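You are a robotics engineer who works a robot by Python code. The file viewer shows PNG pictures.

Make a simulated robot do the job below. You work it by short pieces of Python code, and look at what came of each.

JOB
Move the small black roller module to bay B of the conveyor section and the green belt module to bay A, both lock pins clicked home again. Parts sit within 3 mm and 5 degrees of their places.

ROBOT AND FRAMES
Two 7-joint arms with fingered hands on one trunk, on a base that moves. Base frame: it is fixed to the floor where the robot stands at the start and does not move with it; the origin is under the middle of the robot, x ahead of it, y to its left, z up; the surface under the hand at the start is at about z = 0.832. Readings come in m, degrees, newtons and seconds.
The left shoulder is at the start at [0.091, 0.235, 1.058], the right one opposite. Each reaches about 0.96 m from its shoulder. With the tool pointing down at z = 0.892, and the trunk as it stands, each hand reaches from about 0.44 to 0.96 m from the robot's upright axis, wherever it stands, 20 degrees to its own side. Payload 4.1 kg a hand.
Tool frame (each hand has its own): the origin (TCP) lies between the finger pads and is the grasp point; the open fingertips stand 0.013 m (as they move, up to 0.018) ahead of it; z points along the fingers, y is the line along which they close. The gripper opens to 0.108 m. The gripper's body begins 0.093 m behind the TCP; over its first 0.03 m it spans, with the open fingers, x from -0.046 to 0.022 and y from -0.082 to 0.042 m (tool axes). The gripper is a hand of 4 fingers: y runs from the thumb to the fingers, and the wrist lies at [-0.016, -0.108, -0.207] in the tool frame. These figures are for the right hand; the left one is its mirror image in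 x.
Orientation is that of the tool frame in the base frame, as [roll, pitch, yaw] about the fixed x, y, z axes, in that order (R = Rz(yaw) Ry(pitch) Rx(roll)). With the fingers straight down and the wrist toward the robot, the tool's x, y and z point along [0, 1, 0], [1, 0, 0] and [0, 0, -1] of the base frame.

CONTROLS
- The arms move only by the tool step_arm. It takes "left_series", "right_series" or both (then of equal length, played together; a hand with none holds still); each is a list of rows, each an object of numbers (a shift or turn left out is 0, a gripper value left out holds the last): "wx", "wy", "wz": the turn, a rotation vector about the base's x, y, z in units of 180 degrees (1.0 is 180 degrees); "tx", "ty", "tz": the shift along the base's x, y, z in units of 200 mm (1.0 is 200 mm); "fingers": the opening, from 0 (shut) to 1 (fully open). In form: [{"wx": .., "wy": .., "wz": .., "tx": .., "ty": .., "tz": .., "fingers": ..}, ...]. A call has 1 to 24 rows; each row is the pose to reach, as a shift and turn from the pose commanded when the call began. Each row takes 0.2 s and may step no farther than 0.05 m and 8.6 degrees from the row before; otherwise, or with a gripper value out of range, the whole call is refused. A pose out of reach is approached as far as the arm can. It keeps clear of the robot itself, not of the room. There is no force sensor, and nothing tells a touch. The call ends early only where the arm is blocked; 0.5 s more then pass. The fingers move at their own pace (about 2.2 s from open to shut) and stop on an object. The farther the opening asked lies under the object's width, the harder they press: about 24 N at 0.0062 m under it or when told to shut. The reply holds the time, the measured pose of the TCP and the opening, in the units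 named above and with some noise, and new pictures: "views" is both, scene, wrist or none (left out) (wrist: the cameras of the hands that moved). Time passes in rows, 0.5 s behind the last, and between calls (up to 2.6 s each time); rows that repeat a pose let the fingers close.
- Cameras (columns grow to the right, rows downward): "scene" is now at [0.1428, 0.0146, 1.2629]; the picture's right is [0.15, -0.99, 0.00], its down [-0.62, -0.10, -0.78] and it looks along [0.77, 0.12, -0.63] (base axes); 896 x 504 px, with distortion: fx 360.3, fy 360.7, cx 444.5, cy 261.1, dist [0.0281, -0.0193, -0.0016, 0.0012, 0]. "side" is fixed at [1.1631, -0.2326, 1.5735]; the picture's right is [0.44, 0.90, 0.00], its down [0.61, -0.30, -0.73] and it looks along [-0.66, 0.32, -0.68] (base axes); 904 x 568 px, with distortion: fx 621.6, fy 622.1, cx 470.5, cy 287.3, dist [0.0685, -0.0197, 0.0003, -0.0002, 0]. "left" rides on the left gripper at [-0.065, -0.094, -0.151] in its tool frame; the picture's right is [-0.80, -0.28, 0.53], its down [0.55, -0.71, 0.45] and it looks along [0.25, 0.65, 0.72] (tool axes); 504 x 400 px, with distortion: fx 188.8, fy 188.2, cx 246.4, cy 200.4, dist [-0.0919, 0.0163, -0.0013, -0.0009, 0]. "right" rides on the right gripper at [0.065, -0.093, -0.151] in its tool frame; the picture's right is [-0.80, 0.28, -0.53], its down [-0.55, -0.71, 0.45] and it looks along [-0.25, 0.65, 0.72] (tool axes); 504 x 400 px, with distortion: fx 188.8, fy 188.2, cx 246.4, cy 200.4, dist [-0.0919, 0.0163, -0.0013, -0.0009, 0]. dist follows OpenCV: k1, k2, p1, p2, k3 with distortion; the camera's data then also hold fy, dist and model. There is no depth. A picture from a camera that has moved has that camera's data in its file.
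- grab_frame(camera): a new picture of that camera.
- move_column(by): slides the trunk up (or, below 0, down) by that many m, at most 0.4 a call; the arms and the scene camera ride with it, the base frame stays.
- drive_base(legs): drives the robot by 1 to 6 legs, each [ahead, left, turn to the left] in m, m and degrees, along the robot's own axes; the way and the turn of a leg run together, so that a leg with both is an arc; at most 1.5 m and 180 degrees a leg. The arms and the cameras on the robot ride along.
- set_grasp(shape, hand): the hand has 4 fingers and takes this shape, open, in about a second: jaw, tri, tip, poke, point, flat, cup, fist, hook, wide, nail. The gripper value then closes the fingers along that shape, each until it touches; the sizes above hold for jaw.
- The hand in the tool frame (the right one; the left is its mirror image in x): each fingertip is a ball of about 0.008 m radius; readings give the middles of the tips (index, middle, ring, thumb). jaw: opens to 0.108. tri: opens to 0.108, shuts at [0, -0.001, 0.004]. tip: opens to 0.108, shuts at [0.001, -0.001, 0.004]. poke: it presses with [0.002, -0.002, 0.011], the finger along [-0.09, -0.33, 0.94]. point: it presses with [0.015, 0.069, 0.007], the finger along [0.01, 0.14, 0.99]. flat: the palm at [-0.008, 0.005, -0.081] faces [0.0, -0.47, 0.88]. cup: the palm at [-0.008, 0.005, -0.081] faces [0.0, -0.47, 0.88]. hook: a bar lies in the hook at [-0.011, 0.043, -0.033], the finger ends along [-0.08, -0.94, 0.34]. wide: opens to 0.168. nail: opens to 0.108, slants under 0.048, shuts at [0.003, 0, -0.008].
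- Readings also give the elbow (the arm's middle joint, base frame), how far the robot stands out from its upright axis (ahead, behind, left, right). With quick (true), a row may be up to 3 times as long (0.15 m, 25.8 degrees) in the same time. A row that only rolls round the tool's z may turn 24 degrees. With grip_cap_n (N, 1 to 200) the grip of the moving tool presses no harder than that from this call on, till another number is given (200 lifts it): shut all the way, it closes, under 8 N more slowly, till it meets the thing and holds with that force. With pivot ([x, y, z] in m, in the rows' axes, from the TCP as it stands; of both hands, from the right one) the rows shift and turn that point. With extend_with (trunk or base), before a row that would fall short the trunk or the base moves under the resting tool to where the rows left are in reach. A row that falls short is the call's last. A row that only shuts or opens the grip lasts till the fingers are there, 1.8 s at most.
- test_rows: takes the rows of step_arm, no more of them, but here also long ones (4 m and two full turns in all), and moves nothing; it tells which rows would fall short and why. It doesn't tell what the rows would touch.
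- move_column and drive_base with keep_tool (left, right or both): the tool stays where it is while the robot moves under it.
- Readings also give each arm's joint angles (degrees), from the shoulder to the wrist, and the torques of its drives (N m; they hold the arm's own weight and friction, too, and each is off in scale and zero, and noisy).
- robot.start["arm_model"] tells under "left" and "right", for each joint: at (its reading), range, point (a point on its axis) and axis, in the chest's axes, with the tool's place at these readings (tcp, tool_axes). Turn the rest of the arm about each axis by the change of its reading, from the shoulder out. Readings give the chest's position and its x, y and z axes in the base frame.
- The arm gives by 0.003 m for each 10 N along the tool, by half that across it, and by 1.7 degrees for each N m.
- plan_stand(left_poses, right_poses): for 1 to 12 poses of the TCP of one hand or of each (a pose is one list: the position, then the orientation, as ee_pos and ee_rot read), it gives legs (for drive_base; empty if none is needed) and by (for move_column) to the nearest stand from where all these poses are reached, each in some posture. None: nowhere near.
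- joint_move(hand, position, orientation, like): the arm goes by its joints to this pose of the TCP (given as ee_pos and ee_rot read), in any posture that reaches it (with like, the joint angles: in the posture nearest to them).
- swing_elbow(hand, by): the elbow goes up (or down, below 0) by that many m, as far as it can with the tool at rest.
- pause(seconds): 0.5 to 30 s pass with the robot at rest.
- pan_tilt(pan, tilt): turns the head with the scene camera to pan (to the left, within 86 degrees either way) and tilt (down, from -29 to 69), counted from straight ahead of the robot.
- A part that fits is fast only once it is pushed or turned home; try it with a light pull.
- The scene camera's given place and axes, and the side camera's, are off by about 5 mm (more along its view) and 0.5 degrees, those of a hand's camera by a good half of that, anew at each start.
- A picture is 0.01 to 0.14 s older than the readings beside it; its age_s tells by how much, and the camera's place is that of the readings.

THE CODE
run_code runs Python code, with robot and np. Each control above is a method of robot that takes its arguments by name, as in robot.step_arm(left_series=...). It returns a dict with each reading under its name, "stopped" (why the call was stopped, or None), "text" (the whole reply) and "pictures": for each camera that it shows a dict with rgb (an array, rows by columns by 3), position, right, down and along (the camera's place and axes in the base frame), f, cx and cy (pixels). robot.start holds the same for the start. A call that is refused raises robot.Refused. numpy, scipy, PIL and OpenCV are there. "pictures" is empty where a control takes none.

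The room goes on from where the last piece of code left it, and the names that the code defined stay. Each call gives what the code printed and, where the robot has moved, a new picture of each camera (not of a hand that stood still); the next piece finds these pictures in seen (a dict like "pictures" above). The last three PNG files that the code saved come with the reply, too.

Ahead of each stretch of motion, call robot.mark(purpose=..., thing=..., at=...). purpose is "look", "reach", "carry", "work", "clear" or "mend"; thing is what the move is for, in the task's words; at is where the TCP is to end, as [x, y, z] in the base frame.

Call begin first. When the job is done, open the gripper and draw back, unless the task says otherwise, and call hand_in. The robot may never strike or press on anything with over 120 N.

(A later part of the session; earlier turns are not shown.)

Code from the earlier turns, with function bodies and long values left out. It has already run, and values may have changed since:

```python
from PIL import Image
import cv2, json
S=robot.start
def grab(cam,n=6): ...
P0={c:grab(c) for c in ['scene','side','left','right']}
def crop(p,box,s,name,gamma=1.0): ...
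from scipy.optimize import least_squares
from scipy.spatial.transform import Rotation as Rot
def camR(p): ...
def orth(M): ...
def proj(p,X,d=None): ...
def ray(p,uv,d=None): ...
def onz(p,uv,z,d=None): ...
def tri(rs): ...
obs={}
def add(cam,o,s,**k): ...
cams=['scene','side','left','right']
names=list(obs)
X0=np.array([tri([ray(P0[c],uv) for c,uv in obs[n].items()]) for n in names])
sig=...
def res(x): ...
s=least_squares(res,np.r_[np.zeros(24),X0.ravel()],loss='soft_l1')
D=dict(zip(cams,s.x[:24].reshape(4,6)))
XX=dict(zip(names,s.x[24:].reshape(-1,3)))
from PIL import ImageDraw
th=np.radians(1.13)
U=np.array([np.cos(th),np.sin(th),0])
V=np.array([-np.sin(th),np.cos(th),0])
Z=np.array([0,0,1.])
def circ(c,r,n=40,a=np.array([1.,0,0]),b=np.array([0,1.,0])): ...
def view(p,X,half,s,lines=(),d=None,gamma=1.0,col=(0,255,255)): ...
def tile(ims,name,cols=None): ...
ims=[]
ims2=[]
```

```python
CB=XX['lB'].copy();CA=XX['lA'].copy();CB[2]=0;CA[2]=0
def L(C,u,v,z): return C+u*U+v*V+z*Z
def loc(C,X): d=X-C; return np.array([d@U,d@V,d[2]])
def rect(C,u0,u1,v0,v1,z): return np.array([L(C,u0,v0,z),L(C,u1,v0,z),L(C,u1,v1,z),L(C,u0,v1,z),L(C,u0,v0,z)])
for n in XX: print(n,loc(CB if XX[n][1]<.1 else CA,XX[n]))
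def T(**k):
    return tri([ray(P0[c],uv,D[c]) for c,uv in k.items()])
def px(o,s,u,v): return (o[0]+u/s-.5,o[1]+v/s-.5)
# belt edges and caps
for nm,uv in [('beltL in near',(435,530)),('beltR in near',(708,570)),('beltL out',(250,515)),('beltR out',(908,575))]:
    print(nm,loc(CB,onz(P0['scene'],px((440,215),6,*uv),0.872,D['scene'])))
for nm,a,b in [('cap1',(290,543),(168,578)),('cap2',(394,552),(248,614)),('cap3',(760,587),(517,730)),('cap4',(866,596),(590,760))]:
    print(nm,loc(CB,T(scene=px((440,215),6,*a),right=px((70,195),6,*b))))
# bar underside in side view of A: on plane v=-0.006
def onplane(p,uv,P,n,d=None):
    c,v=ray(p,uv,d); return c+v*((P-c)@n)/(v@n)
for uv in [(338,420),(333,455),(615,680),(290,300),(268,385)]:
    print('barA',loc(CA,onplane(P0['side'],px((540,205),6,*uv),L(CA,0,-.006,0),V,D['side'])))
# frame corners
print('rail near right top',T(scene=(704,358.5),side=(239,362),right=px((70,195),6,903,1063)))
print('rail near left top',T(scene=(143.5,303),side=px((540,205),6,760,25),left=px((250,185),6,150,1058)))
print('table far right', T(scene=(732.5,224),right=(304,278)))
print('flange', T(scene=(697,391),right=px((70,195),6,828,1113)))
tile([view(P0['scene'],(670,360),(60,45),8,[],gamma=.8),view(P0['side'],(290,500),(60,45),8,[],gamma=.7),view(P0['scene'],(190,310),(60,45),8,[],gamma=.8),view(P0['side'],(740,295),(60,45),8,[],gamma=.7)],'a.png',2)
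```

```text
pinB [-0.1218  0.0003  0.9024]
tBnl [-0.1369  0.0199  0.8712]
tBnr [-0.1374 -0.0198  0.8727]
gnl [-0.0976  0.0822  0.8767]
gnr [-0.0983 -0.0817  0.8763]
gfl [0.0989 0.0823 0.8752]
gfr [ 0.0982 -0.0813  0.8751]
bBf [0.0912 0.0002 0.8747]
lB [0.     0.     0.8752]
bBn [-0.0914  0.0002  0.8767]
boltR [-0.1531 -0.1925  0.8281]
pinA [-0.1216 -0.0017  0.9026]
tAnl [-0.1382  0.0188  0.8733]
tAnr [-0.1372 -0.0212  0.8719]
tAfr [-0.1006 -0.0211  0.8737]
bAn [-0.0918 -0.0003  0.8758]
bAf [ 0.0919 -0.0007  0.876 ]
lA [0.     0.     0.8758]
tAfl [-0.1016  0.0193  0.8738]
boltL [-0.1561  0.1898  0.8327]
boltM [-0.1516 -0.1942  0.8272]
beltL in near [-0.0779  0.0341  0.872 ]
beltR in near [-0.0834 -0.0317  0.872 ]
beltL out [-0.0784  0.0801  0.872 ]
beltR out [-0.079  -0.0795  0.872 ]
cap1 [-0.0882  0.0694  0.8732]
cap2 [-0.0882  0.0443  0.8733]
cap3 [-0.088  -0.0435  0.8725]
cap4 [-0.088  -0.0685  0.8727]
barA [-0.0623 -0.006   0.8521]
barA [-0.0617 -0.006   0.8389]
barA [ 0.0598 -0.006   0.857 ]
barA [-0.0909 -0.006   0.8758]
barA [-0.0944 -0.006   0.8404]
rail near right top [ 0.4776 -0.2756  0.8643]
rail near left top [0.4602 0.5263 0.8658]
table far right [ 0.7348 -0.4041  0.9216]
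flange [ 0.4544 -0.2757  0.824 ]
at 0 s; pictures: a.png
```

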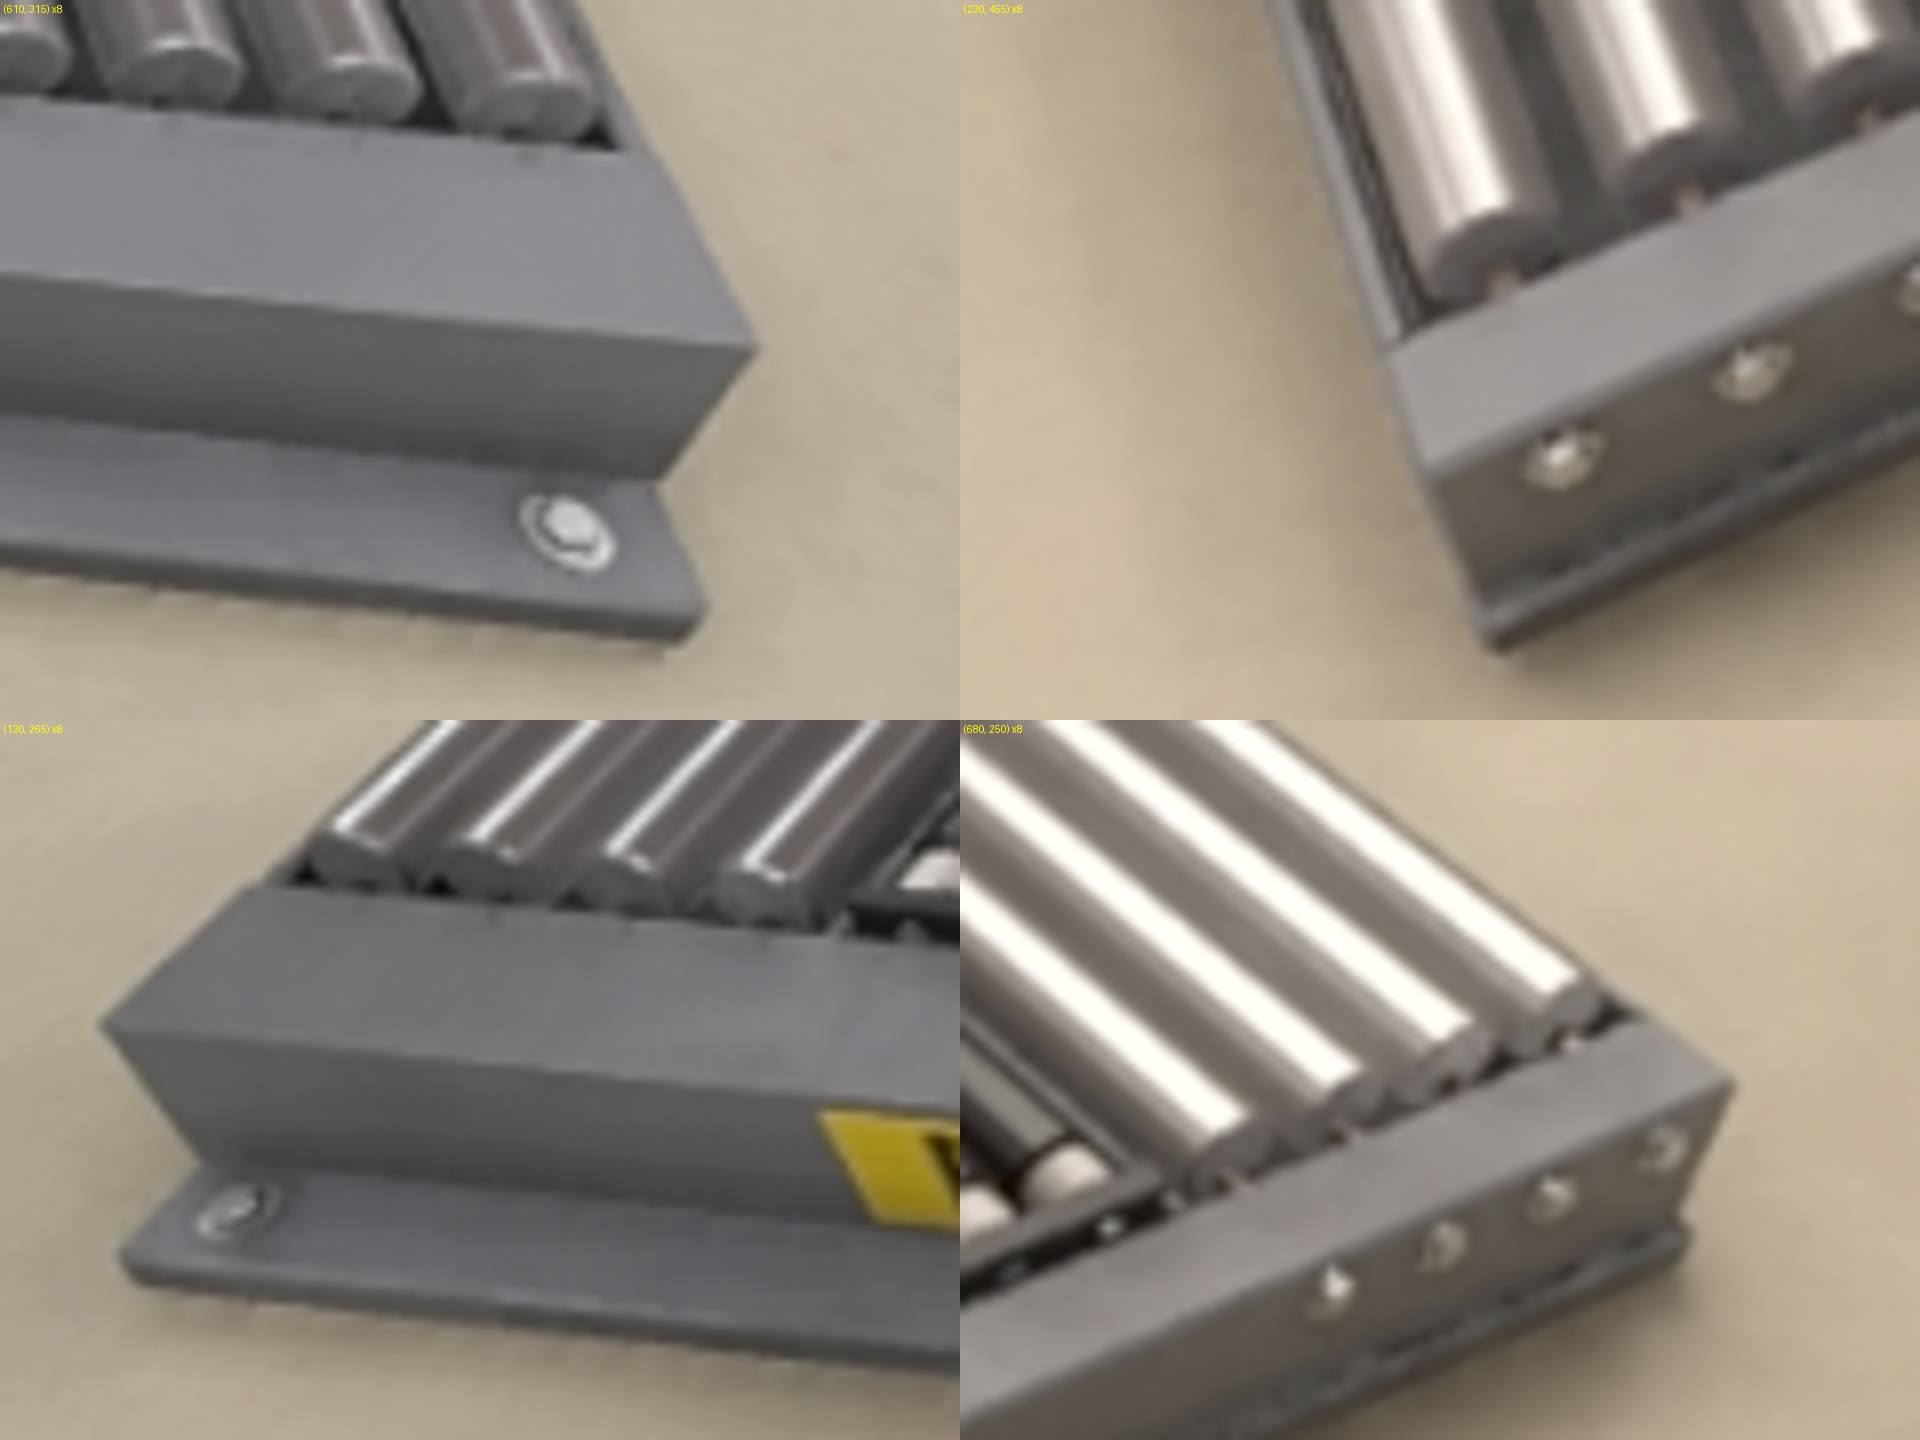

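```python
def Rrpy(r): return Rot.from_euler('xyz',r,degrees=True)
def Rdown(yaw): return Rrpy([180,0,yaw])
cmd={h:[np.array(S[h+'_ee_pos']),Rrpy(S[h+'_ee_rot'])] for h in ['left','right']}
def row(h,p,R,f=None):
    w=(R*cmd[h][1].inv()).as_rotvec()/np.pi; t=(np.array(p)-cmd[h][0])/.2
    d=dict(wx=float(w[0]),wy=float(w[1]),wz=float(w[2]),tx=float(t[0]),ty=float(t[1]),tz=float(t[2]))
    if f is not None: d['fingers']=float(f)
    return d
pinA=L(CA,-.1217,-.0008,.9025);pinB=L(CB,-.1217,0,.9025)
for h,yaw,pin,C1,C2 in [('right',181.13,pinB,CB,CA),('left',1.13,pinA,CA,CB)]:
    R=Rdown(yaw)
    pts=[pin+[0,0,.05],pin-[0,0,.005],pin+[0,0,.05],C1+Z*.95,C1+Z*.87,C1+Z*.98,C2+Z*.98,C2+Z*.87,C2+Z*.95,L(C2,-.1217,0,.95),L(C2,-.1217,0,.897)]
    r=robot.test_rows(**{h+'_series':[row(h,p,R) for p in pts]})
    print(h,r['text'])
```

```text
right right hand would fall short: row 1, 2, 3, 4, 5, 6, 7, 8, 9, 10, 11 (row 1: joint 7 at its end (1 is at the shoulder); short by 0.085 m and 34.0 degrees; another posture of the arm reaches the last pose; with extend_with the robot looks for a place from which the rows are in reach)
right fingertips at the last pose, as now bent (base frame): [[0.473, 0.378, 0.894], [0.492, 0.379, 0.894], [0.51, 0.379, 0.898], [0.491, 0.256, 0.896]]
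left every row is in reach
left fingertips at the last pose, as now bent (base frame): [[0.483, -0.127, 0.895], [0.502, -0.127, 0.895], [0.52, -0.127, 0.899], [0.496, -0.004, 0.897]]
at 0 s; pictures: scene, side
```

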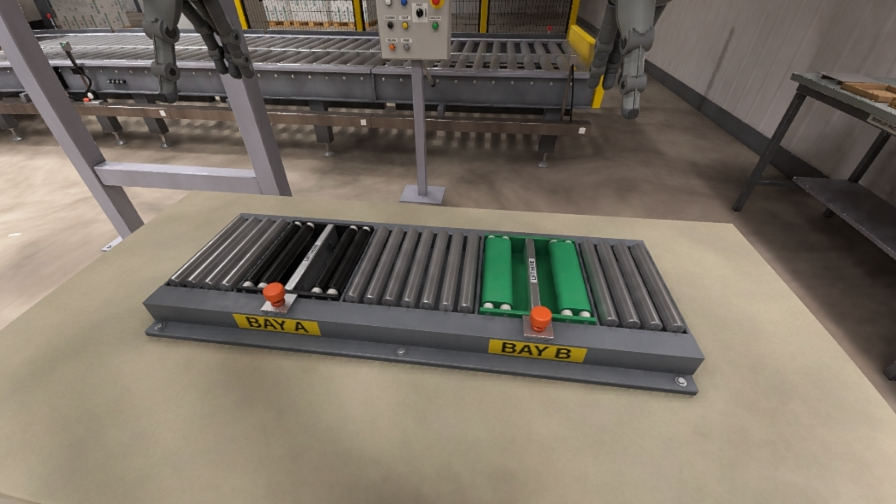

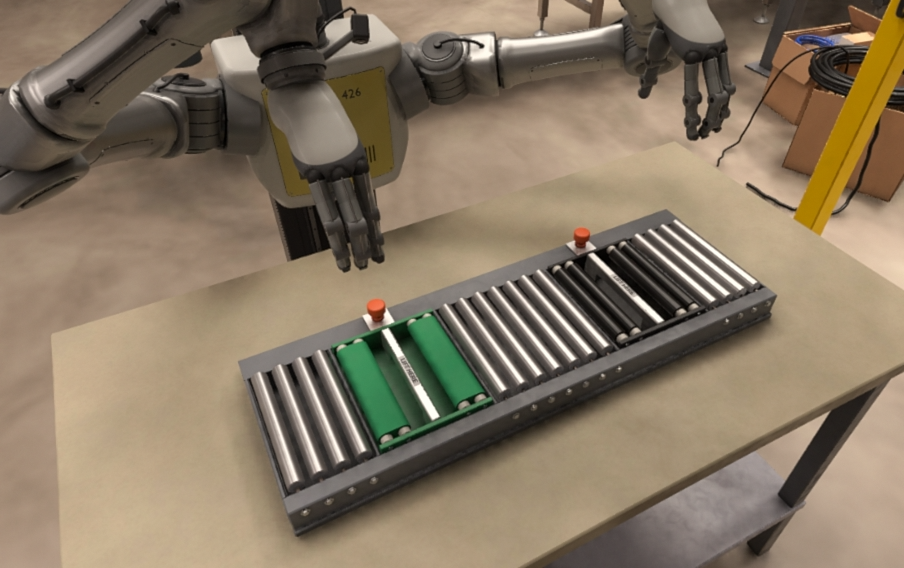

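```python
AM=S['arm_model']
chest=[np.array(S['chest position']),np.array(S['chest axes']).T]
def fk(h,q,ch=None,full=False):
    m=AM[h]; ch=ch or chest
    R=np.eye(3);t=np.zeros(3);pts=[]
    for i in range(7):
        a=np.array(m['axis'][i]);a=a/np.linalg.norm(a);p=np.array(m['point'][i])
        pts.append(R@p+t)
        Ri=Rot.from_rotvec(a*np.radians(q[i]-m['at'][i])).as_matrix()
        t=t+R@(p-Ri@p);R=R@Ri
    p=ch[0]+ch[1]@(R@np.array(m['tcp'])+t); Rt=ch[1]@R@orth(np.array(m['tool_axes']).T)
    if full: return p,Rt,[ch[0]+ch[1]@x for x in pts]
    return p,Rt
for h in ['left','right']: print(fk(h,S[h+'_joint angles']))
def ik(h,p,R,q0,w=.002,ch=None):
    lo,hi=np.array(AM[h]['range']).T
    def f(q):
        pp,RR=fk(h,q,ch); return np.r_[(pp-p)*100,Rot.from_matrix(RR@R.as_matrix().T).as_rotvec()*30,w*(q-q0)]
    s=least_squares(f,np.clip(q0,lo+1,hi-1),bounds=(lo,hi)); return s.x,np.linalg.norm(s.fun[:6])
qR=np.array(S['right_joint angles']);qL=np.array(S['left_joint angles'])
qRf=qR.copy();qRf[4]+=180;qRf[5]*=-1;qRf[6]+=180
for nm,h,yaw,q0,pts in [('R flip','right',181.13,qRf,[pinB,CB+Z*.87,CB+Z*.98,CA+Z*.98,CA+Z*.87,pinA]),('R 181','right',181.13,qR,[pinB,CB+Z*.87,CB+Z*.98,CA+Z*.98,CA+Z*.87,pinA]),('R yaw1','right',1.13,qR,[pinB,CB+Z*.87,CB+Z*.98,CA+Z*.98,CA+Z*.87,pinA]),('L','left',1.13,qL,[pinA,CA+Z*.87,CA+Z*.98,CB+Z*.98,CB+Z*.87,pinB])]:
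    q=q0
    for p in pts:
        q,e=ik(h,p,Rdown(yaw),q); print(nm,p,np.round(q),round(e,3),fk(h,q,full=True)[2][3])
R=Rdown(1.13);h='right'
pts=[pinB+[0,0,.05],pinB-[0,0,.005],pinB+[0,0,.05],CB+Z*.95,CB+Z*.87,CB+Z*.98,CA+Z*.98,CA+Z*.87,CA+Z*.95,L(CA,-.1217,0,.95),L(CA,-.1217,0,.897)]
print(robot.test_rows(right_series=[row(h,p,R) for p in pts])['text'])
```

```text
(array([0.5653, 0.361 , 1.1618]), array([[-0.0005,  1.    ,  0.0028],
       [ 1.    ,  0.0005,  0.001 ],
       [ 0.001 ,  0.0028, -1.    ]]))
(array([ 0.6041, -0.1059,  1.1547]), array([[-0.0012,  1.    ,  0.0024],
       [ 1.    ,  0.0012, -0.0003],
       [-0.0003,  0.0024, -1.    ]]))
R flip [ 0.4917 -0.064   0.9025] [ 60.  51. -38. 129.  96. -78.  -6.] 0.001 [ 0.3886 -0.4646  0.9751]
R flip [ 0.6133 -0.0616  0.87  ] [ 64.  43. -42. 104.  95. -79. -24.] 0.0 [ 0.4182 -0.4165  0.9679]
R flip [ 0.6133 -0.0616  0.98  ] [ 74.  44. -37. 101. 103. -86. -20.] 0.0 [ 0.4349 -0.4059  1.0328]
R flip [0.6056 0.3209 0.98  ] [100.  -3. -49.  51.  91. -73. -19.] 0.002 [ 0.435  -0.0615  1.1005]
R flip [0.6056 0.3209 0.87  ] [ 89.  -4. -55.  56.  85. -66. -19.] 0.0 [ 0.4411 -0.0749  1.0307]
R flip [0.4839 0.3177 0.9025] [ 85.   2. -57.  88.  75. -70.   8.] 0.001 [ 0.4555 -0.1173  1.0138]
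R 181 [ 0.4917 -0.064   0.9025] [ 140.   43. -140.  114. -159.  -28.  -93.] 0.002 [ 0.3317 -0.2919  1.3676]
R 181 [ 0.6133 -0.0616  0.87  ] [ 127.   36. -138.   88. -164.  -40.  -91.] 0.001 [ 0.3989 -0.2662  1.2998]
R 181 [ 0.6133 -0.0616  0.98  ] [ 137.   38. -140.   85. -164.  -51.  -84.] 0.0 [ 0.3541 -0.2636  1.3522]
R 181 [0.6056 0.3209 0.98  ] [ 130.   -9. -130.   30. -164.  -60.  -52.] 0.003 [0.3548 0.0125 1.2114]
R 181 [0.6056 0.3209 0.87  ] [ 124.  -12. -132.   36. -163.  -49.  -58.] 0.0 [0.3691 0.0151 1.1721]
R 181 [0.4839 0.3177 0.9025] [ 143.   -4. -125.   70. -152.  -32.  -61.] 0.001 [0.3064 0.0057 1.2895]
R yaw1 [ 0.4917 -0.064   0.9025] [103.  34. -86.  97. -81. 115. -11.] 0.001 [ 0.4584 -0.2813  1.1738]
R yaw1 [ 0.6133 -0.0616  0.87  ] [101.  28. -92.  72. -90. 111. -32.] 0.001 [ 0.4667 -0.2502  1.1521]
R yaw1 [ 0.6133 -0.0616  0.98  ] [112.  31. -94.  69. -83. 115. -38.] 0.0 [ 0.4429 -0.246   1.2257]
R yaw1 [0.6056 0.3209 0.98  ] [ 125.  -22. -147.    6.  -25.  113.  -52.] 9.413 [0.3402 0.0546 1.137 ]
R yaw1 [0.6056 0.3209 0.87  ] [ 118.  -23. -141.   12.  -31.  104.  -47.] 8.866 [0.3486 0.0527 1.1015]
R yaw1 [0.4839 0.3177 0.9025] [ 124.  -23. -110.   20.  -53.  113.  -35.] 4.079 [0.3211 0.0709 1.1345]
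L [0.4839 0.3177 0.9025] [  31.   56.    7.  122.  109. -107.  -29.] 0.001 [0.2602 0.5395 0.8886]
L [0.6056 0.3209 0.87  ] [  43.   49.   -5.   99.   96. -107.  -44.] 0.001 [0.3314 0.492  0.8998]
L [0.6056 0.3209 0.98  ] [  54.   52.   -4.   95.  103. -113.  -36.] 0.0 [0.3633 0.4906 0.966 ]
L [ 0.6133 -0.0616  0.98  ] [ 72.  19. -26.  95.  81. -99. -11.] 0.0 [0.4646 0.2577 0.9692]
L [ 0.6133 -0.0616  0.87  ] [ 61.  18. -32.  98.  74. -92. -16.] 0.0 [0.439  0.2721 0.898 ]
L [ 0.4917 -0.064   0.9025] [ 58.  19. -32. 122.  75. -98.   4.] 0.0 [0.4271 0.2857 0.8773]
right hand would fall short: row 7, 8, 9, 10, 11 (row 7: the arm would meet the robot's body; short by 0.197 m and 0.0 degrees; no clear posture reaches the last pose from here; it does with the base 0.141 m ahead and 0.141 to the left; it does with the tool turned by [30.0, 1.0, 0.0] degrees about the base axes; with extend_with the robot looks for a place from which the rows are in reach)
right fingertips at the last pose, as now bent (base frame): [[0.493, 0.256, 0.894], [0.474, 0.255, 0.894], [0.456, 0.254, 0.898], [0.475, 0.378, 0.896]]
at 0 s; pictures: scene, side
```

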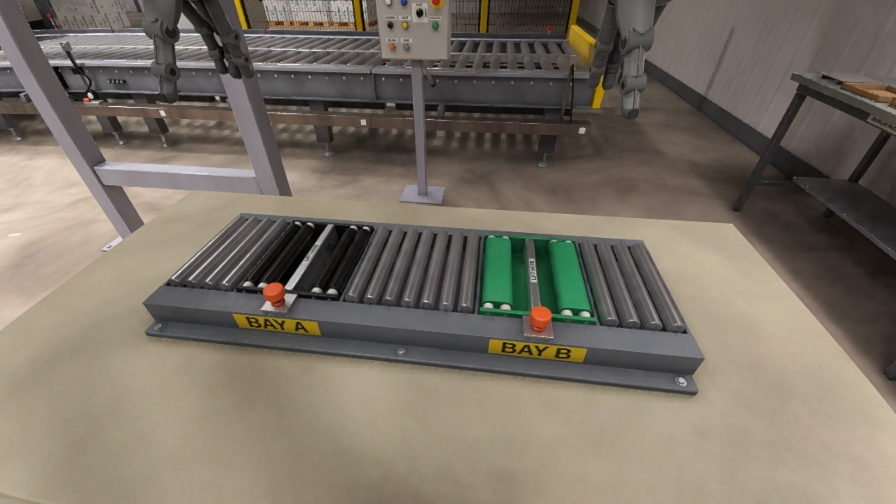

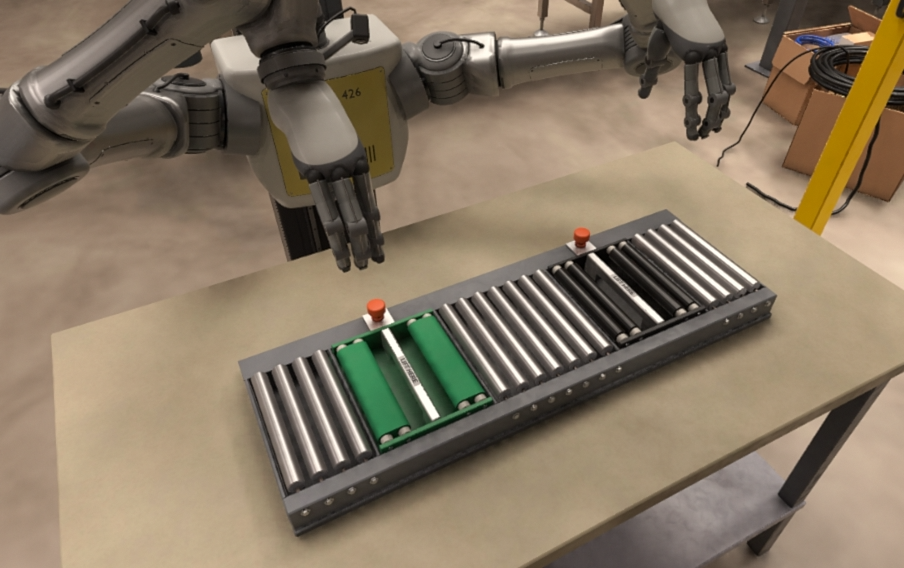

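```python
def path_ik(h,q0,p0,R0,wps,ch):
    q=q0.copy();out=[]
    for p,R in wps:
        n=8
        for k in range(1,n+1):
            Rk=Rot.from_rotvec((R*R0.inv()).as_rotvec()*k/n)*R0
            q,e=ik(h,p0+(p-p0)*k/n,Rk,q,ch=ch)
        p0,R0=p,R; out.append((p,np.round(q),round(e,3),fk(h,q,ch,True)[2][3]))
    return out
for dz in [.10,.16,.22]:
    ch=[chest[0]+Z*dz,chest[1]]
    print('dz',dz)
    for nm,h,yaw,q0,pts in [('R flip','right',181.13,qRf,[pinB,CB+Z*.87,CB+Z*.98,CA+Z*.98,CA+Z*.87,pinA]),('L','left',1.13,qL,[pinA,CA+Z*.87,CA+Z*.98,CB+Z*.98,CB+Z*.87,pinB])]:
        for o in path_ik(h,q0,cmd[h][0]+Z*dz,cmd[h][1],[(p,Rdown(yaw)) for p in pts],ch): print(nm,*o)
print(robot.plan_stand(left_poses=[list(p)+[180,0,1.13] for p in [pinA,CA+Z*.87,CB+Z*.87,pinB]],right_poses=[list(p)+[180,0,-178.87] for p in [pinA,CA+Z*.87,CA+Z*.98,CB+Z*.87,pinB]])['text'])
```

```text
dz 0.1
R flip [ 0.4917 -0.064   0.9025] [ 55.  53. -51. 129.  86. -66. -10.] 0.0 [ 0.3682 -0.4798  1.0501]
R flip [ 0.6133 -0.0616  0.87  ] [ 60.  44. -53. 103.  92. -68. -29.] 0.0 [ 0.405  -0.4262  1.0435]
R flip [ 0.6133 -0.0616  0.98  ] [ 68.  46. -48. 104.  99. -74. -24.] 0.0 [ 0.4197 -0.4271  1.1025]
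R flip [0.6056 0.3209 0.98  ] [ 91.  -3. -57.  56.  88. -66. -18.] 0.001 [ 0.4429 -0.0765  1.1435]
R flip [0.6056 0.3209 0.87  ] [ 83.  -6. -62.  53.  84. -59. -23.] 0.0 [ 0.4321 -0.0727  1.0827]
R flip [0.4839 0.3177 0.9025] [ 79.   2. -67.  88.  70. -61.   7.] 0.0 [ 0.4493 -0.1273  1.0672]
L [0.4839 0.3177 0.9025] [ 21.  62.  -5. 123. 102. -90. -41.] 0.0 [0.2073 0.5654 0.9893]
L [0.6056 0.3209 0.87  ] [ 37.  52. -16.  97.  95. -93. -52.] 0.0 [0.2986 0.5108 0.9837]
L [0.6056 0.3209 0.98  ] [  45.   56.  -13.   98.  102. -100.  -44.] 0.0 [0.323  0.5179 1.0371]
L [ 0.6133 -0.0616  0.98  ] [ 65.  22. -36.  98.  79. -87. -14.] 0.0 [0.4478 0.2924 1.0263]
L [ 0.6133 -0.0616  0.87  ] [ 56.  21. -42.  96.  72. -80. -21.] 0.0 [0.4195 0.2978 0.967 ]
L [ 0.4917 -0.064   0.9025] [ 50.  24. -43. 122.  67. -86.  -2.] 0.0 [0.3972 0.3236 0.9408]
dz 0.16
R flip [ 0.4917 -0.064   0.9025] [ 52.  52. -58. 127.  80. -61. -13.] 0.0 [ 0.3588 -0.4802  1.0882]
R flip [ 0.6133 -0.0616  0.87  ] [ 57.  43. -58. 100.  89. -62. -32.] 0.0 [ 0.3992 -0.4232  1.0837]
R flip [ 0.6133 -0.0616  0.98  ] [ 65.  46. -53. 104.  96. -68. -26.] 0.0 [ 0.413  -0.4312  1.1411]
R flip [0.6056 0.3209 0.98  ] [ 87.  -4. -61.  56.  86. -61. -20.] 0.001 [ 0.4398 -0.0773  1.1711]
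R flip [0.6056 0.3209 0.87  ] [ 79.  -9. -65.  47.  85. -55. -28.] 0.0 [ 0.4185 -0.0603  1.1161]
R flip [0.4839 0.3177 0.9025] [ 74.   0. -71.  85.  67. -57.   5.] 0.0 [ 0.4386 -0.1275  1.0928]
L [0.4839 0.3177 0.9025] [ 17.  60. -10. 121.  97. -86. -46.] 0.0 [0.1917 0.5611 1.0297]
L [0.6056 0.3209 0.87  ] [ 34.  50. -19.  94.  92. -89. -57.] 0.0 [0.2884 0.5051 1.0227]
L [0.6056 0.3209 0.98  ] [ 41.  55. -16.  98.  99. -95. -48.] 0.0 [0.3081 0.5186 1.0715]
L [ 0.6133 -0.0616  0.98  ] [ 59.  21. -39.  98.  74. -84. -18.] 0.0 [0.4318 0.294  1.0491]
L [ 0.6133 -0.0616  0.87  ] [ 51.  19. -44.  93.  68. -77. -25.] 0.0 [0.4019 0.2938 0.9975]
L [ 0.4917 -0.064   0.9025] [ 44.  22. -46. 119.  62. -83.  -7.] 0.0 [0.3693 0.3246 0.965 ]
dz 0.22
R flip [ 0.4917 -0.064   0.9025] [ 50.  50. -64. 123.  75. -55. -16.] 0.0 [ 0.3517 -0.4767  1.1276]
R flip [ 0.6133 -0.0616  0.87  ] [ 55.  41. -63.  95.  88. -56. -36.] 0.0 [ 0.3954 -0.4151  1.1248]
R flip [ 0.6133 -0.0616  0.98  ] [ 63.  46. -58. 102.  94. -63. -29.] 0.0 [ 0.4079 -0.4309  1.1813]
R flip [0.6056 0.3209 0.98  ] [ 83.  -6. -64.  53.  86. -57. -23.] 0.001 [ 0.4316 -0.072   1.2017]
R flip [0.6056 0.3209 0.87  ] [ 77. -16. -65.  33.  88. -51. -39.] 0.001 [ 0.3931 -0.029   1.1582]
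R flip [0.4839 0.3177 0.9025] [ 69.  -2. -74.  80.  64. -53.   2.] 0.0 [ 0.4239 -0.1245  1.1198]
L [0.4839 0.3177 0.9025] [ 15.  58. -15. 117.  92. -81. -51.] 0.0 [0.1808 0.5541 1.0713]
L [0.6056 0.3209 0.87  ] [ 32.  48. -23.  90.  89. -84. -62.] 0.0 [0.2822 0.4958 1.0637]
L [0.6056 0.3209 0.98  ] [ 37.  54. -19.  97.  96. -91. -53.] 0.0 [0.2959 0.5158 1.1087]
L [ 0.6133 -0.0616  0.98  ] [ 54.  20. -41.  96.  70. -81. -22.] 0.0 [0.4141 0.2928 1.0763]
L [ 0.6133 -0.0616  0.87  ] [ 48.  17. -46.  88.  66. -73. -30.] 0.0 [0.3848 0.2862 1.0327]
L [ 0.4917 -0.064   0.9025] [ 39.  21. -49. 115.  57. -79. -13.] 0.0 [0.341  0.323  0.9951]
legs: [[0.15, 0.075, 0.0]]
by: 0.0
at 0 s; pictures: scene, side
```

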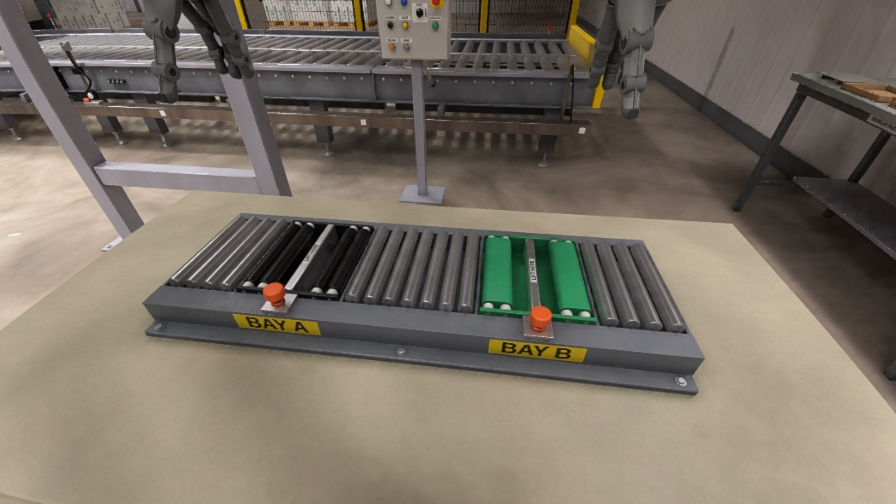

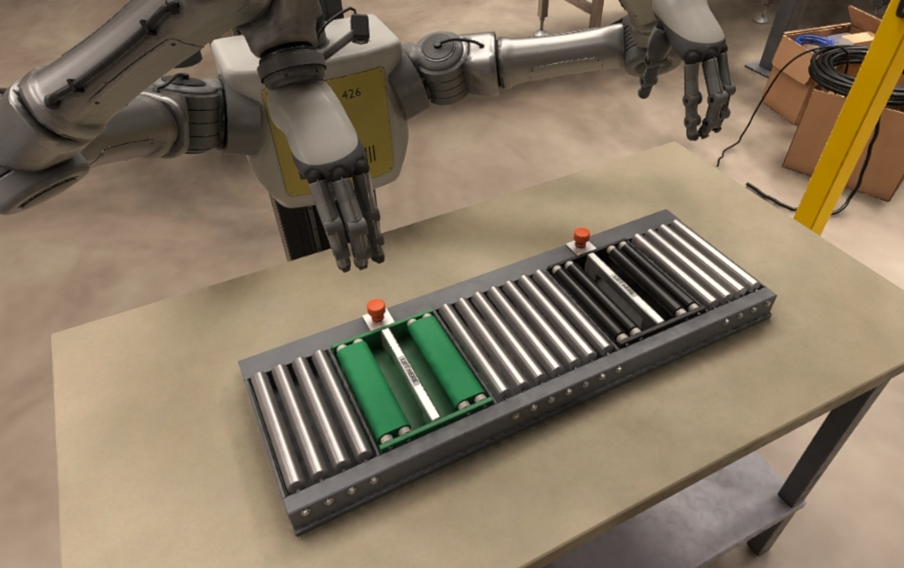

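```python
for dy in [0,.04,.08,.12]:
  for nm,p in [('pinA',pinA),('A low',CA+Z*.87),('A hi',CA+Z*.97),('pinB',pinB)]:
    r=robot.plan_stand(right_poses=[list(p-[0,dy,0])+[180,0,-178.87]]); print('R',dy,nm,r['text'].replace('\n',' ')[:60])
for dy in [0,.08,.12]:
  for nm,p in [('pinB',pinB),('B low',CB+Z*.87),('B hi',CB+Z*.97),('pinA',pinA)]:
    r=robot.plan_stand(left_poses=[list(p-[0,dy,0])+[180,0,1.13]]); print('L',dy,nm,r['text'].replace('\n',' ')[:60])
for uv in [(52,333),(675,142),(904,277),(60,560),(480,568),(904,372)]: print(onz(P0['side'],uv,.82,D['side']))
for uv in [(732,224),(190,193)]: print(onz(P0['scene'],uv,.82,D['scene']))
```

```text
R 0 pinA legs: [[0.0, 0.075, 0.0]] by: 0.0
R 0 A low legs: [[0.075, 0.075, 0.0]] by: 0.0
R 0 A hi legs: [[0.15, 0.075, 0.0]] by: 0.0
R 0 pinB legs: [] by: 0.0
R 0.04 pinA legs: [] by: 0.0
R 0.04 A low legs: [[0.075, 0.075, 0.0]] by: 0.0
R 0.04 A hi legs: [[0.075, 0.075, 0.0]] by: 0.0
R 0.04 pinB legs: [] by: 0.0
R 0.08 pinA legs: [] by: 0.0
R 0.08 A low legs: [[0.075, 0.0, 0.0]] by: 0.0
R 0.08 A hi legs: [[0.075, 0.075, 0.0]] by: 0.0
R 0.08 pinB legs: [] by: 0.0
R 0.12 pinA legs: [] by: 0.0
R 0.12 A low legs: [[0.075, 0.0, 0.0]] by: 0.0
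R 0.12 A hi legs: [[0.075, 0.0, 0.0]] by: 0.0
R 0.12 pinB legs: [] by: 0.0
L 0 pinB legs: [] by: 0.0
L 0 B low legs: [] by: 0.0
L 0 B hi legs: [] by: 0.0
L 0 pinA legs: [] by: 0.0
L 0.08 pinB legs: [] by: 0.0
L 0.08 B low legs: [[0.0, -0.075, 0.0]] by: 0.0
L 0.08 B hi legs: [[0.075, 0.0, 0.0]] by: 0.0
L 0.08 pinA legs: [] by: 0.0
L 0.12 pinB legs: [] by: 0.0
L 0.12 B low legs: [[0.075, 0.0, 0.0]] by: 0.0
L 0.12 B hi legs: [[0.0, 0.0, -15.0]] by: 0.0
L 0.12 pinA legs: [] by: 0.0
[ 0.2389 -0.5282  0.82  ]
[0.2175 0.7621 0.82  ]
[0.7601 0.8093 0.82  ]
[ 0.6484 -0.5219  0.82  ]
[ 0.8844 -0.084   0.82  ]
[0.9029 0.6216 0.82  ]
[ 0.9009 -0.5101  0.82  ]
[0.862  0.7727 0.82  ]
at 0 s; pictures: scene, side
```

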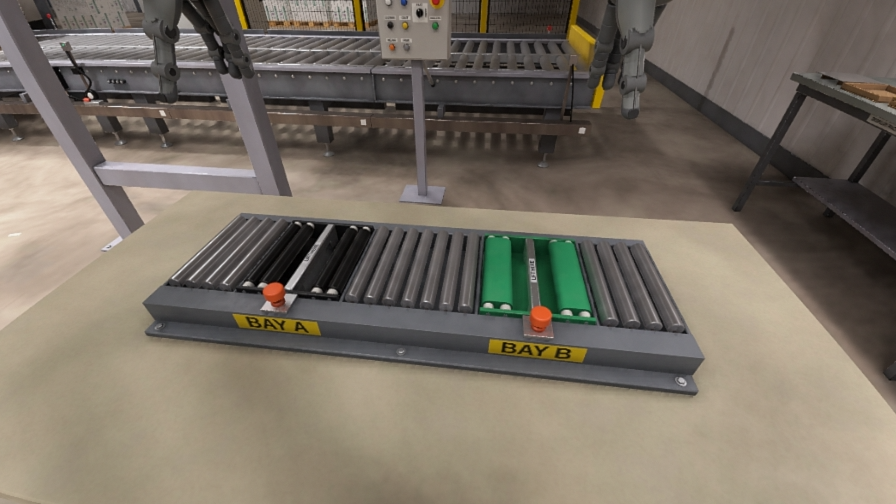

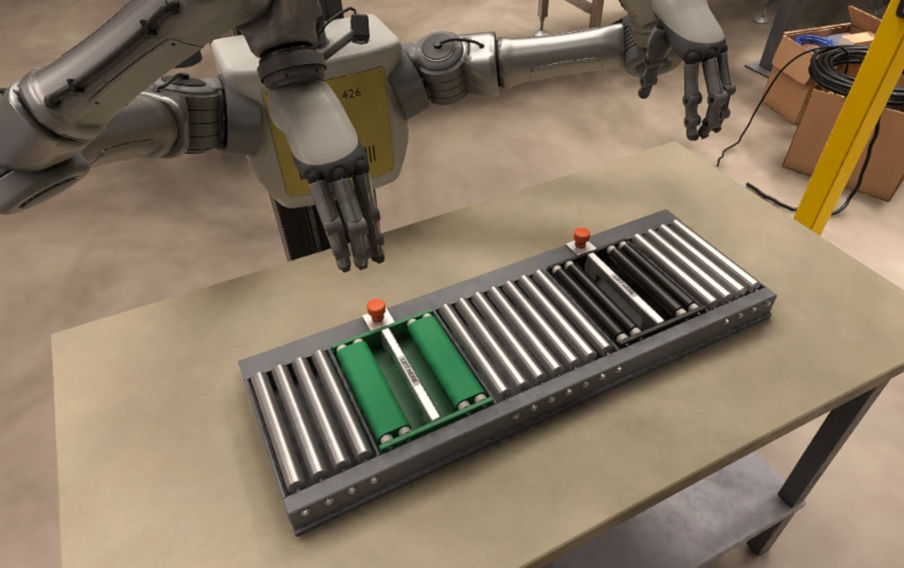

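```python
R=Rdown(1.13)
for dz in [0,.12]:
  for y in [-.16,-.2,-.24,-.28,-.32]:
    pts=[np.array([.61,.2,.97-dz]),np.array([.61,y,.97-dz]),np.array([.61,y,.865-dz]),np.array([.61,y,.95-dz]),np.array([.487,y,.95-dz]),np.array([.487,y,.895-dz])]
    r=robot.test_rows(left_series=[row('left',p,R) for p in pts]); print(dz,y,r['text'].split('\n')[0][:220])
```

```text
0 -0.16 left hand would fall short: row 2, 5, 6 (row 2: the arm would meet the other arm; short by 0.004 m and 0.0 degrees; another posture of the arm reaches the last pose; with extend_with the robot looks for a place from whic
0 -0.2 left hand would fall short: row 2, 3, 4, 5, 6 (row 2: the arm would meet the other arm; short by 0.045 m and 0.0 degrees; another posture of the arm reaches the last pose; with extend_with the robot looks for a place fro
0 -0.24 left hand would fall short: row 2, 3, 4, 5, 6 (row 2: the arm would meet the other arm; short by 0.084 m and 0.0 degrees; another posture of the arm reaches the last pose; with extend_with the robot looks for a place fro
0 -0.28 left hand would fall short: row 2, 3, 4, 5, 6 (row 2: the arm would meet the other arm; short by 0.125 m and 0.0 degrees; another posture of the arm reaches the last pose; with extend_with the robot looks for a place fro
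0 -0.32 left hand would fall short: row 2, 3, 4, 5, 6 (row 2: the arm would meet the other arm; short by 0.164 m and 0.0 degrees; another posture of the arm reaches the last pose; with extend_with the robot looks for a place fro
0.12 -0.16 every row is in reach
0.12 -0.2 every row is in reach
0.12 -0.24 every row is in reach
0.12 -0.28 every row is in reach
0.12 -0.32 every row is in reach
at 0 s; pictures: scene, side
```

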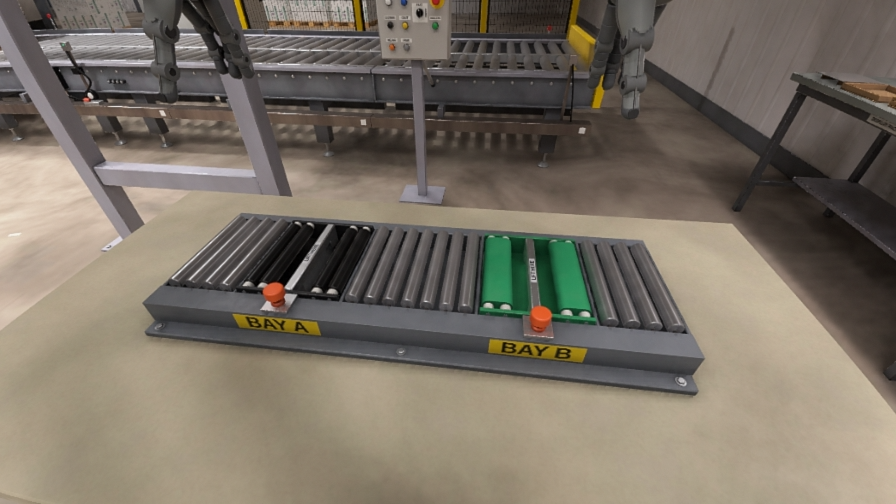

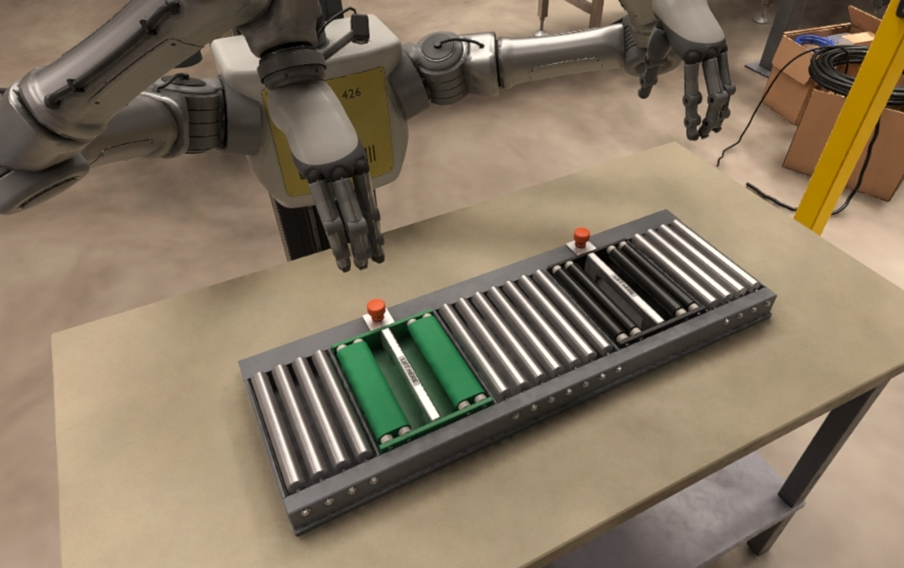

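```python
def ik_e(h,p,R,q0,ez,ch=None):
    lo,hi=np.array(AM[h]['range']).T
    def f(q):
        pp,RR,pts=fk(h,q,ch,True); return np.r_[(pp-p)*100,Rot.from_matrix(RR@R.as_matrix().T).as_rotvec()*30,(pts[3][2]-ez)*10]
    s=least_squares(f,np.clip(q0,lo+1,hi-1),bounds=(lo,hi)); return s.x,np.linalg.norm(s.fun[:6])
ch=[chest[0]+Z*.13,chest[1]]
RR_=Rdown(181.13);RL_=Rdown(1.13)
for ez in [1.1,1.15,1.2]:
    qr,e=ik_e('right',pinB+Z*.08,RR_,np.array([55,53,-51,129,86,-66,-10.]),ez,ch);print('R',np.round(qr),e,fk('right',qr,ch,True)[2][3])
    ql,e=ik_e('left',pinA+Z*.08,RL_,np.array([21,62,-5,123,102,-90,-41.]),ez,ch);print('L',np.round(ql),e,fk('left',ql,ch,True)[2][3])
qr,e=ik_e('right',pinB+Z*.08,RR_,np.array([55,53,-51,129,86,-66,-10.]),1.15,ch)
ql,e=ik_e('left',pinA+Z*.08,RL_,np.array([21,62,-5,123,102,-90,-41.]),1.15,ch)
q1,_=ik('right',cmd['right'][0],cmd['right'][1],qR,ch=ch)
for t in np.linspace(0,1,9):
    p,R,pts=fk('right',q1+(qr-q1)*t,ch,True);print(round(t,2),p,R[:,2],pts[5])
for o in path_ik('left',ql,pinA+Z*.08,RL_,[(p,RL_) for p in [pinA,CA+Z*.87,CA+Z*.98,CB+Z*.98,CB+Z*.87,pinB]],ch): print(*o)
for o in path_ik('right',qr,pinB+Z*.08,RR_,[(p,RR_) for p in [pinB,CB+Z*.87,CB+Z*.98,CA+Z*.98,CA+Z*.87,pinA]],ch): print(*o)
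```

```text
R [ 59.  53. -46. 130.  91. -70.  -8.] 7.386751914106083e-13 [ 0.3775 -0.4767  1.1   ]
L [ 28.  74. -11. 123. 112. -82. -40.] 1.6333147702110298e-13 [0.2105 0.5919 1.1   ]
R [ 66.  58. -56. 130.  94. -61.  -8.] 3.3197870714649546e-14 [ 0.3787 -0.4876  1.15  ]
L [ 33.  81. -21. 123. 117. -74. -44.] 1.7229757816287756e-12 [0.205  0.6011 1.15  ]
R [ 75.  62. -67. 130.  97. -52.  -9.] 2.2412163931787817e-14 [ 0.379  -0.4899  1.2   ]
L [ 43.  88. -36. 123. 122. -66. -48.] 3.683018396468874e-14 [0.2035 0.6023 1.2   ]
0.0 [ 0.6076 -0.1043  1.1518] [-0.0018 -0.     -1.    ] [ 0.4997 -0.1204  1.3589]
0.12 [ 0.5093 -0.0003  1.1632] [-0.3443  0.4615 -0.8176] [ 0.4789 -0.1281  1.357 ]
0.25 [0.4297 0.0612 1.2455] [-0.5995  0.7482 -0.2842] [ 0.4705 -0.1397  1.3584]
0.38 [0.4241 0.076  1.3522] [-0.4719  0.8079  0.353 ] [ 0.4748 -0.1525  1.3567]
0.5 [0.4981 0.0606 1.412 ] [0.0489 0.7148 0.6976] [ 0.4885 -0.1638  1.346 ]
0.62 [0.6001 0.0361 1.3758] [0.6426 0.5755 0.5058] [ 0.5058 -0.1715  1.3228]
0.75 [0.6555 0.012  1.2503] [ 0.8941  0.4346 -0.1081] [ 0.5194 -0.1749  1.2866]
0.88 [ 0.6162 -0.0172  1.0945] [ 0.6181  0.2587 -0.7423] [ 0.5223 -0.1746  1.2402]
1.0 [ 0.4917 -0.064   0.9825] [-0. -0. -1.] [ 0.5099 -0.172   1.1893]
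[0.4839 0.3177 0.9025] [ 27.  77. -26. 122. 108. -69. -48.] 0.0 [0.1999 0.5976 1.1107]
[0.6056 0.3209 0.87  ] [ 41.  62. -34.  96. 104. -78. -56.] 0.0 [0.294  0.5396 1.0662]
[0.6056 0.3209 0.98  ] [ 49.  66. -30.  98. 110. -85. -50.] 0.0 [0.3043 0.5474 1.1177]
[ 0.6133 -0.0616  0.98  ] [ 69.  30. -49.  99.  85. -74. -14.] 0.0 [0.4516 0.3266 1.0906]
[ 0.6133 -0.0616  0.87  ] [ 60.  27. -55.  95.  78. -67. -19.] 0.0 [0.4308 0.3255 1.0316]
[ 0.4917 -0.064   0.9025] [ 56.  32. -56. 121.  69. -71.   1.] 0.0 [0.4113 0.3614 1.0154]
[ 0.4917 -0.064   0.9025] [ 59.  55. -61. 128.  84. -57. -11.] 0.0 [ 0.3699 -0.4861  1.1016]
[ 0.6133 -0.0616  0.87  ] [ 62.  46. -61. 102.  94. -60. -31.] 0.0 [ 0.4076 -0.4304  1.0893]
[ 0.6133 -0.0616  0.98  ] [ 70.  49. -56. 104. 101. -66. -26.] 0.0 [ 0.417  -0.4355  1.148 ]
[0.6056 0.3209 0.98  ] [ 91.  -2. -63.  57.  92. -61. -19.] 0.001 [ 0.4441 -0.08    1.1694]
[0.6056 0.3209 0.87  ] [ 83.  -7. -68.  51.  89. -54. -25.] 0.0 [ 0.4297 -0.0693  1.1093]
[0.4839 0.3177 0.9025] [ 80.   3. -73.  87.  72. -54.   8.] 0.0 [ 0.4519 -0.1303  1.1041]
at 0 s; pictures: none, as the robot has not moved
```

```python
def show(r,hs=('left','right')):
    print('stopped',r['stopped'],'t',r.get('clock'),'chest',r.get('chest position'))
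    for h in hs:
        print(h,r[h+'_ee_pos'],r[h+'_ee_rot'],'w',r[h+'_width'],'elbow',r[h+'_elbow'],'\n   q',r[h+'_joint angles'],'tq',r[h+'_joint torques'],'\n   tips',r[h+'_fingertips'])
robot.mark(purpose='reach',thing='lock pin of the green belt module in bay B',at=list(pinB))
r=robot.move_column(by=.13,keep_tool='both');show(r)
try:
    r=robot.joint_move(hand='right',position=list(pinB+Z*.08),orientation=[180,0,-178.87],like=list(qr));show(r)
    cmd['right']=[pinB+Z*.08,RR_]
except robot.Refused as e: print('refused',e)
```

```text
stopped None t 2.6 chest [0.0032, -0.0001, 1.1726]
left [0.5692, 0.3628, 1.1578] [-179.9, 0.2, 89.9] w 0.1077 elbow [0.246, 0.5844, 1.1894] 
   q [50.6, 80.1, -17.2, 127.2, 76.7, -93.8, 53.6] tq [15.94, 12.99, 10.12, -1.73, -1.32, 0.42, 0.1] 
   tips [[-0.009, 0.0608, 0.0033], [0.0096, 0.0627, 0.004], [0.029, 0.0622, -0.0002], [0.0065, -0.0609, 0.0022]]
right [0.6087, -0.1047, 1.1514] [-179.9, 0.1, 90.0] w 0.1075 elbow [0.4126, -0.4297, 1.2699] 
   q [89.3, 54.4, -51.9, 101.9, -109.5, 95.6, -117.6] tq [24.17, 4.64, 9.25, -1.66, 0.33, -0.37, -0.21] 
   tips [[0.0093, 0.0611, 0.004], [-0.0102, 0.061, 0.0039], [-0.0277, 0.062, -0.0001], [-0.0068, -0.0615, 0.0017]]
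stopped None t 7.5 chest [0.003, -0.0003, 1.1723]
left [0.5691, 0.3615, 1.1594] [-179.9, 0.2, 89.9] w 0.1077 elbow [0.2471, 0.5848, 1.1913] 
   q [50.6, 79.6, -16.8, 127.1, 76.6, -94.4, 53.4] tq [15.23, 12.73, 9.87, -1.53, -1.4, 0.5, 0.1] 
   tips [[-0.009, 0.0608, 0.0033], [0.0096, 0.0627, 0.004], [0.029, 0.0622, -0.0002], [0.0065, -0.0609, 0.0022]]
right [0.4917, -0.0637, 0.9832] [-179.9, 0.2, -178.9] w 0.1075 elbow [0.3769, -0.4906, 1.1491] 
   q [65.7, 58.2, -55.2, 130.9, 93.5, -61.5, -7.6] tq [21.4, 6.7, 8.82, 1.48, -0.58, 0.74, -0.14] 
   tips [[0.0093, 0.0611, 0.004], [-0.0102, 0.061, 0.0039], [-0.0277, 0.062, -0.0001], [-0.0068, -0.0615, 0.0017]]
at 8 s; pictures: scene, right, side
```

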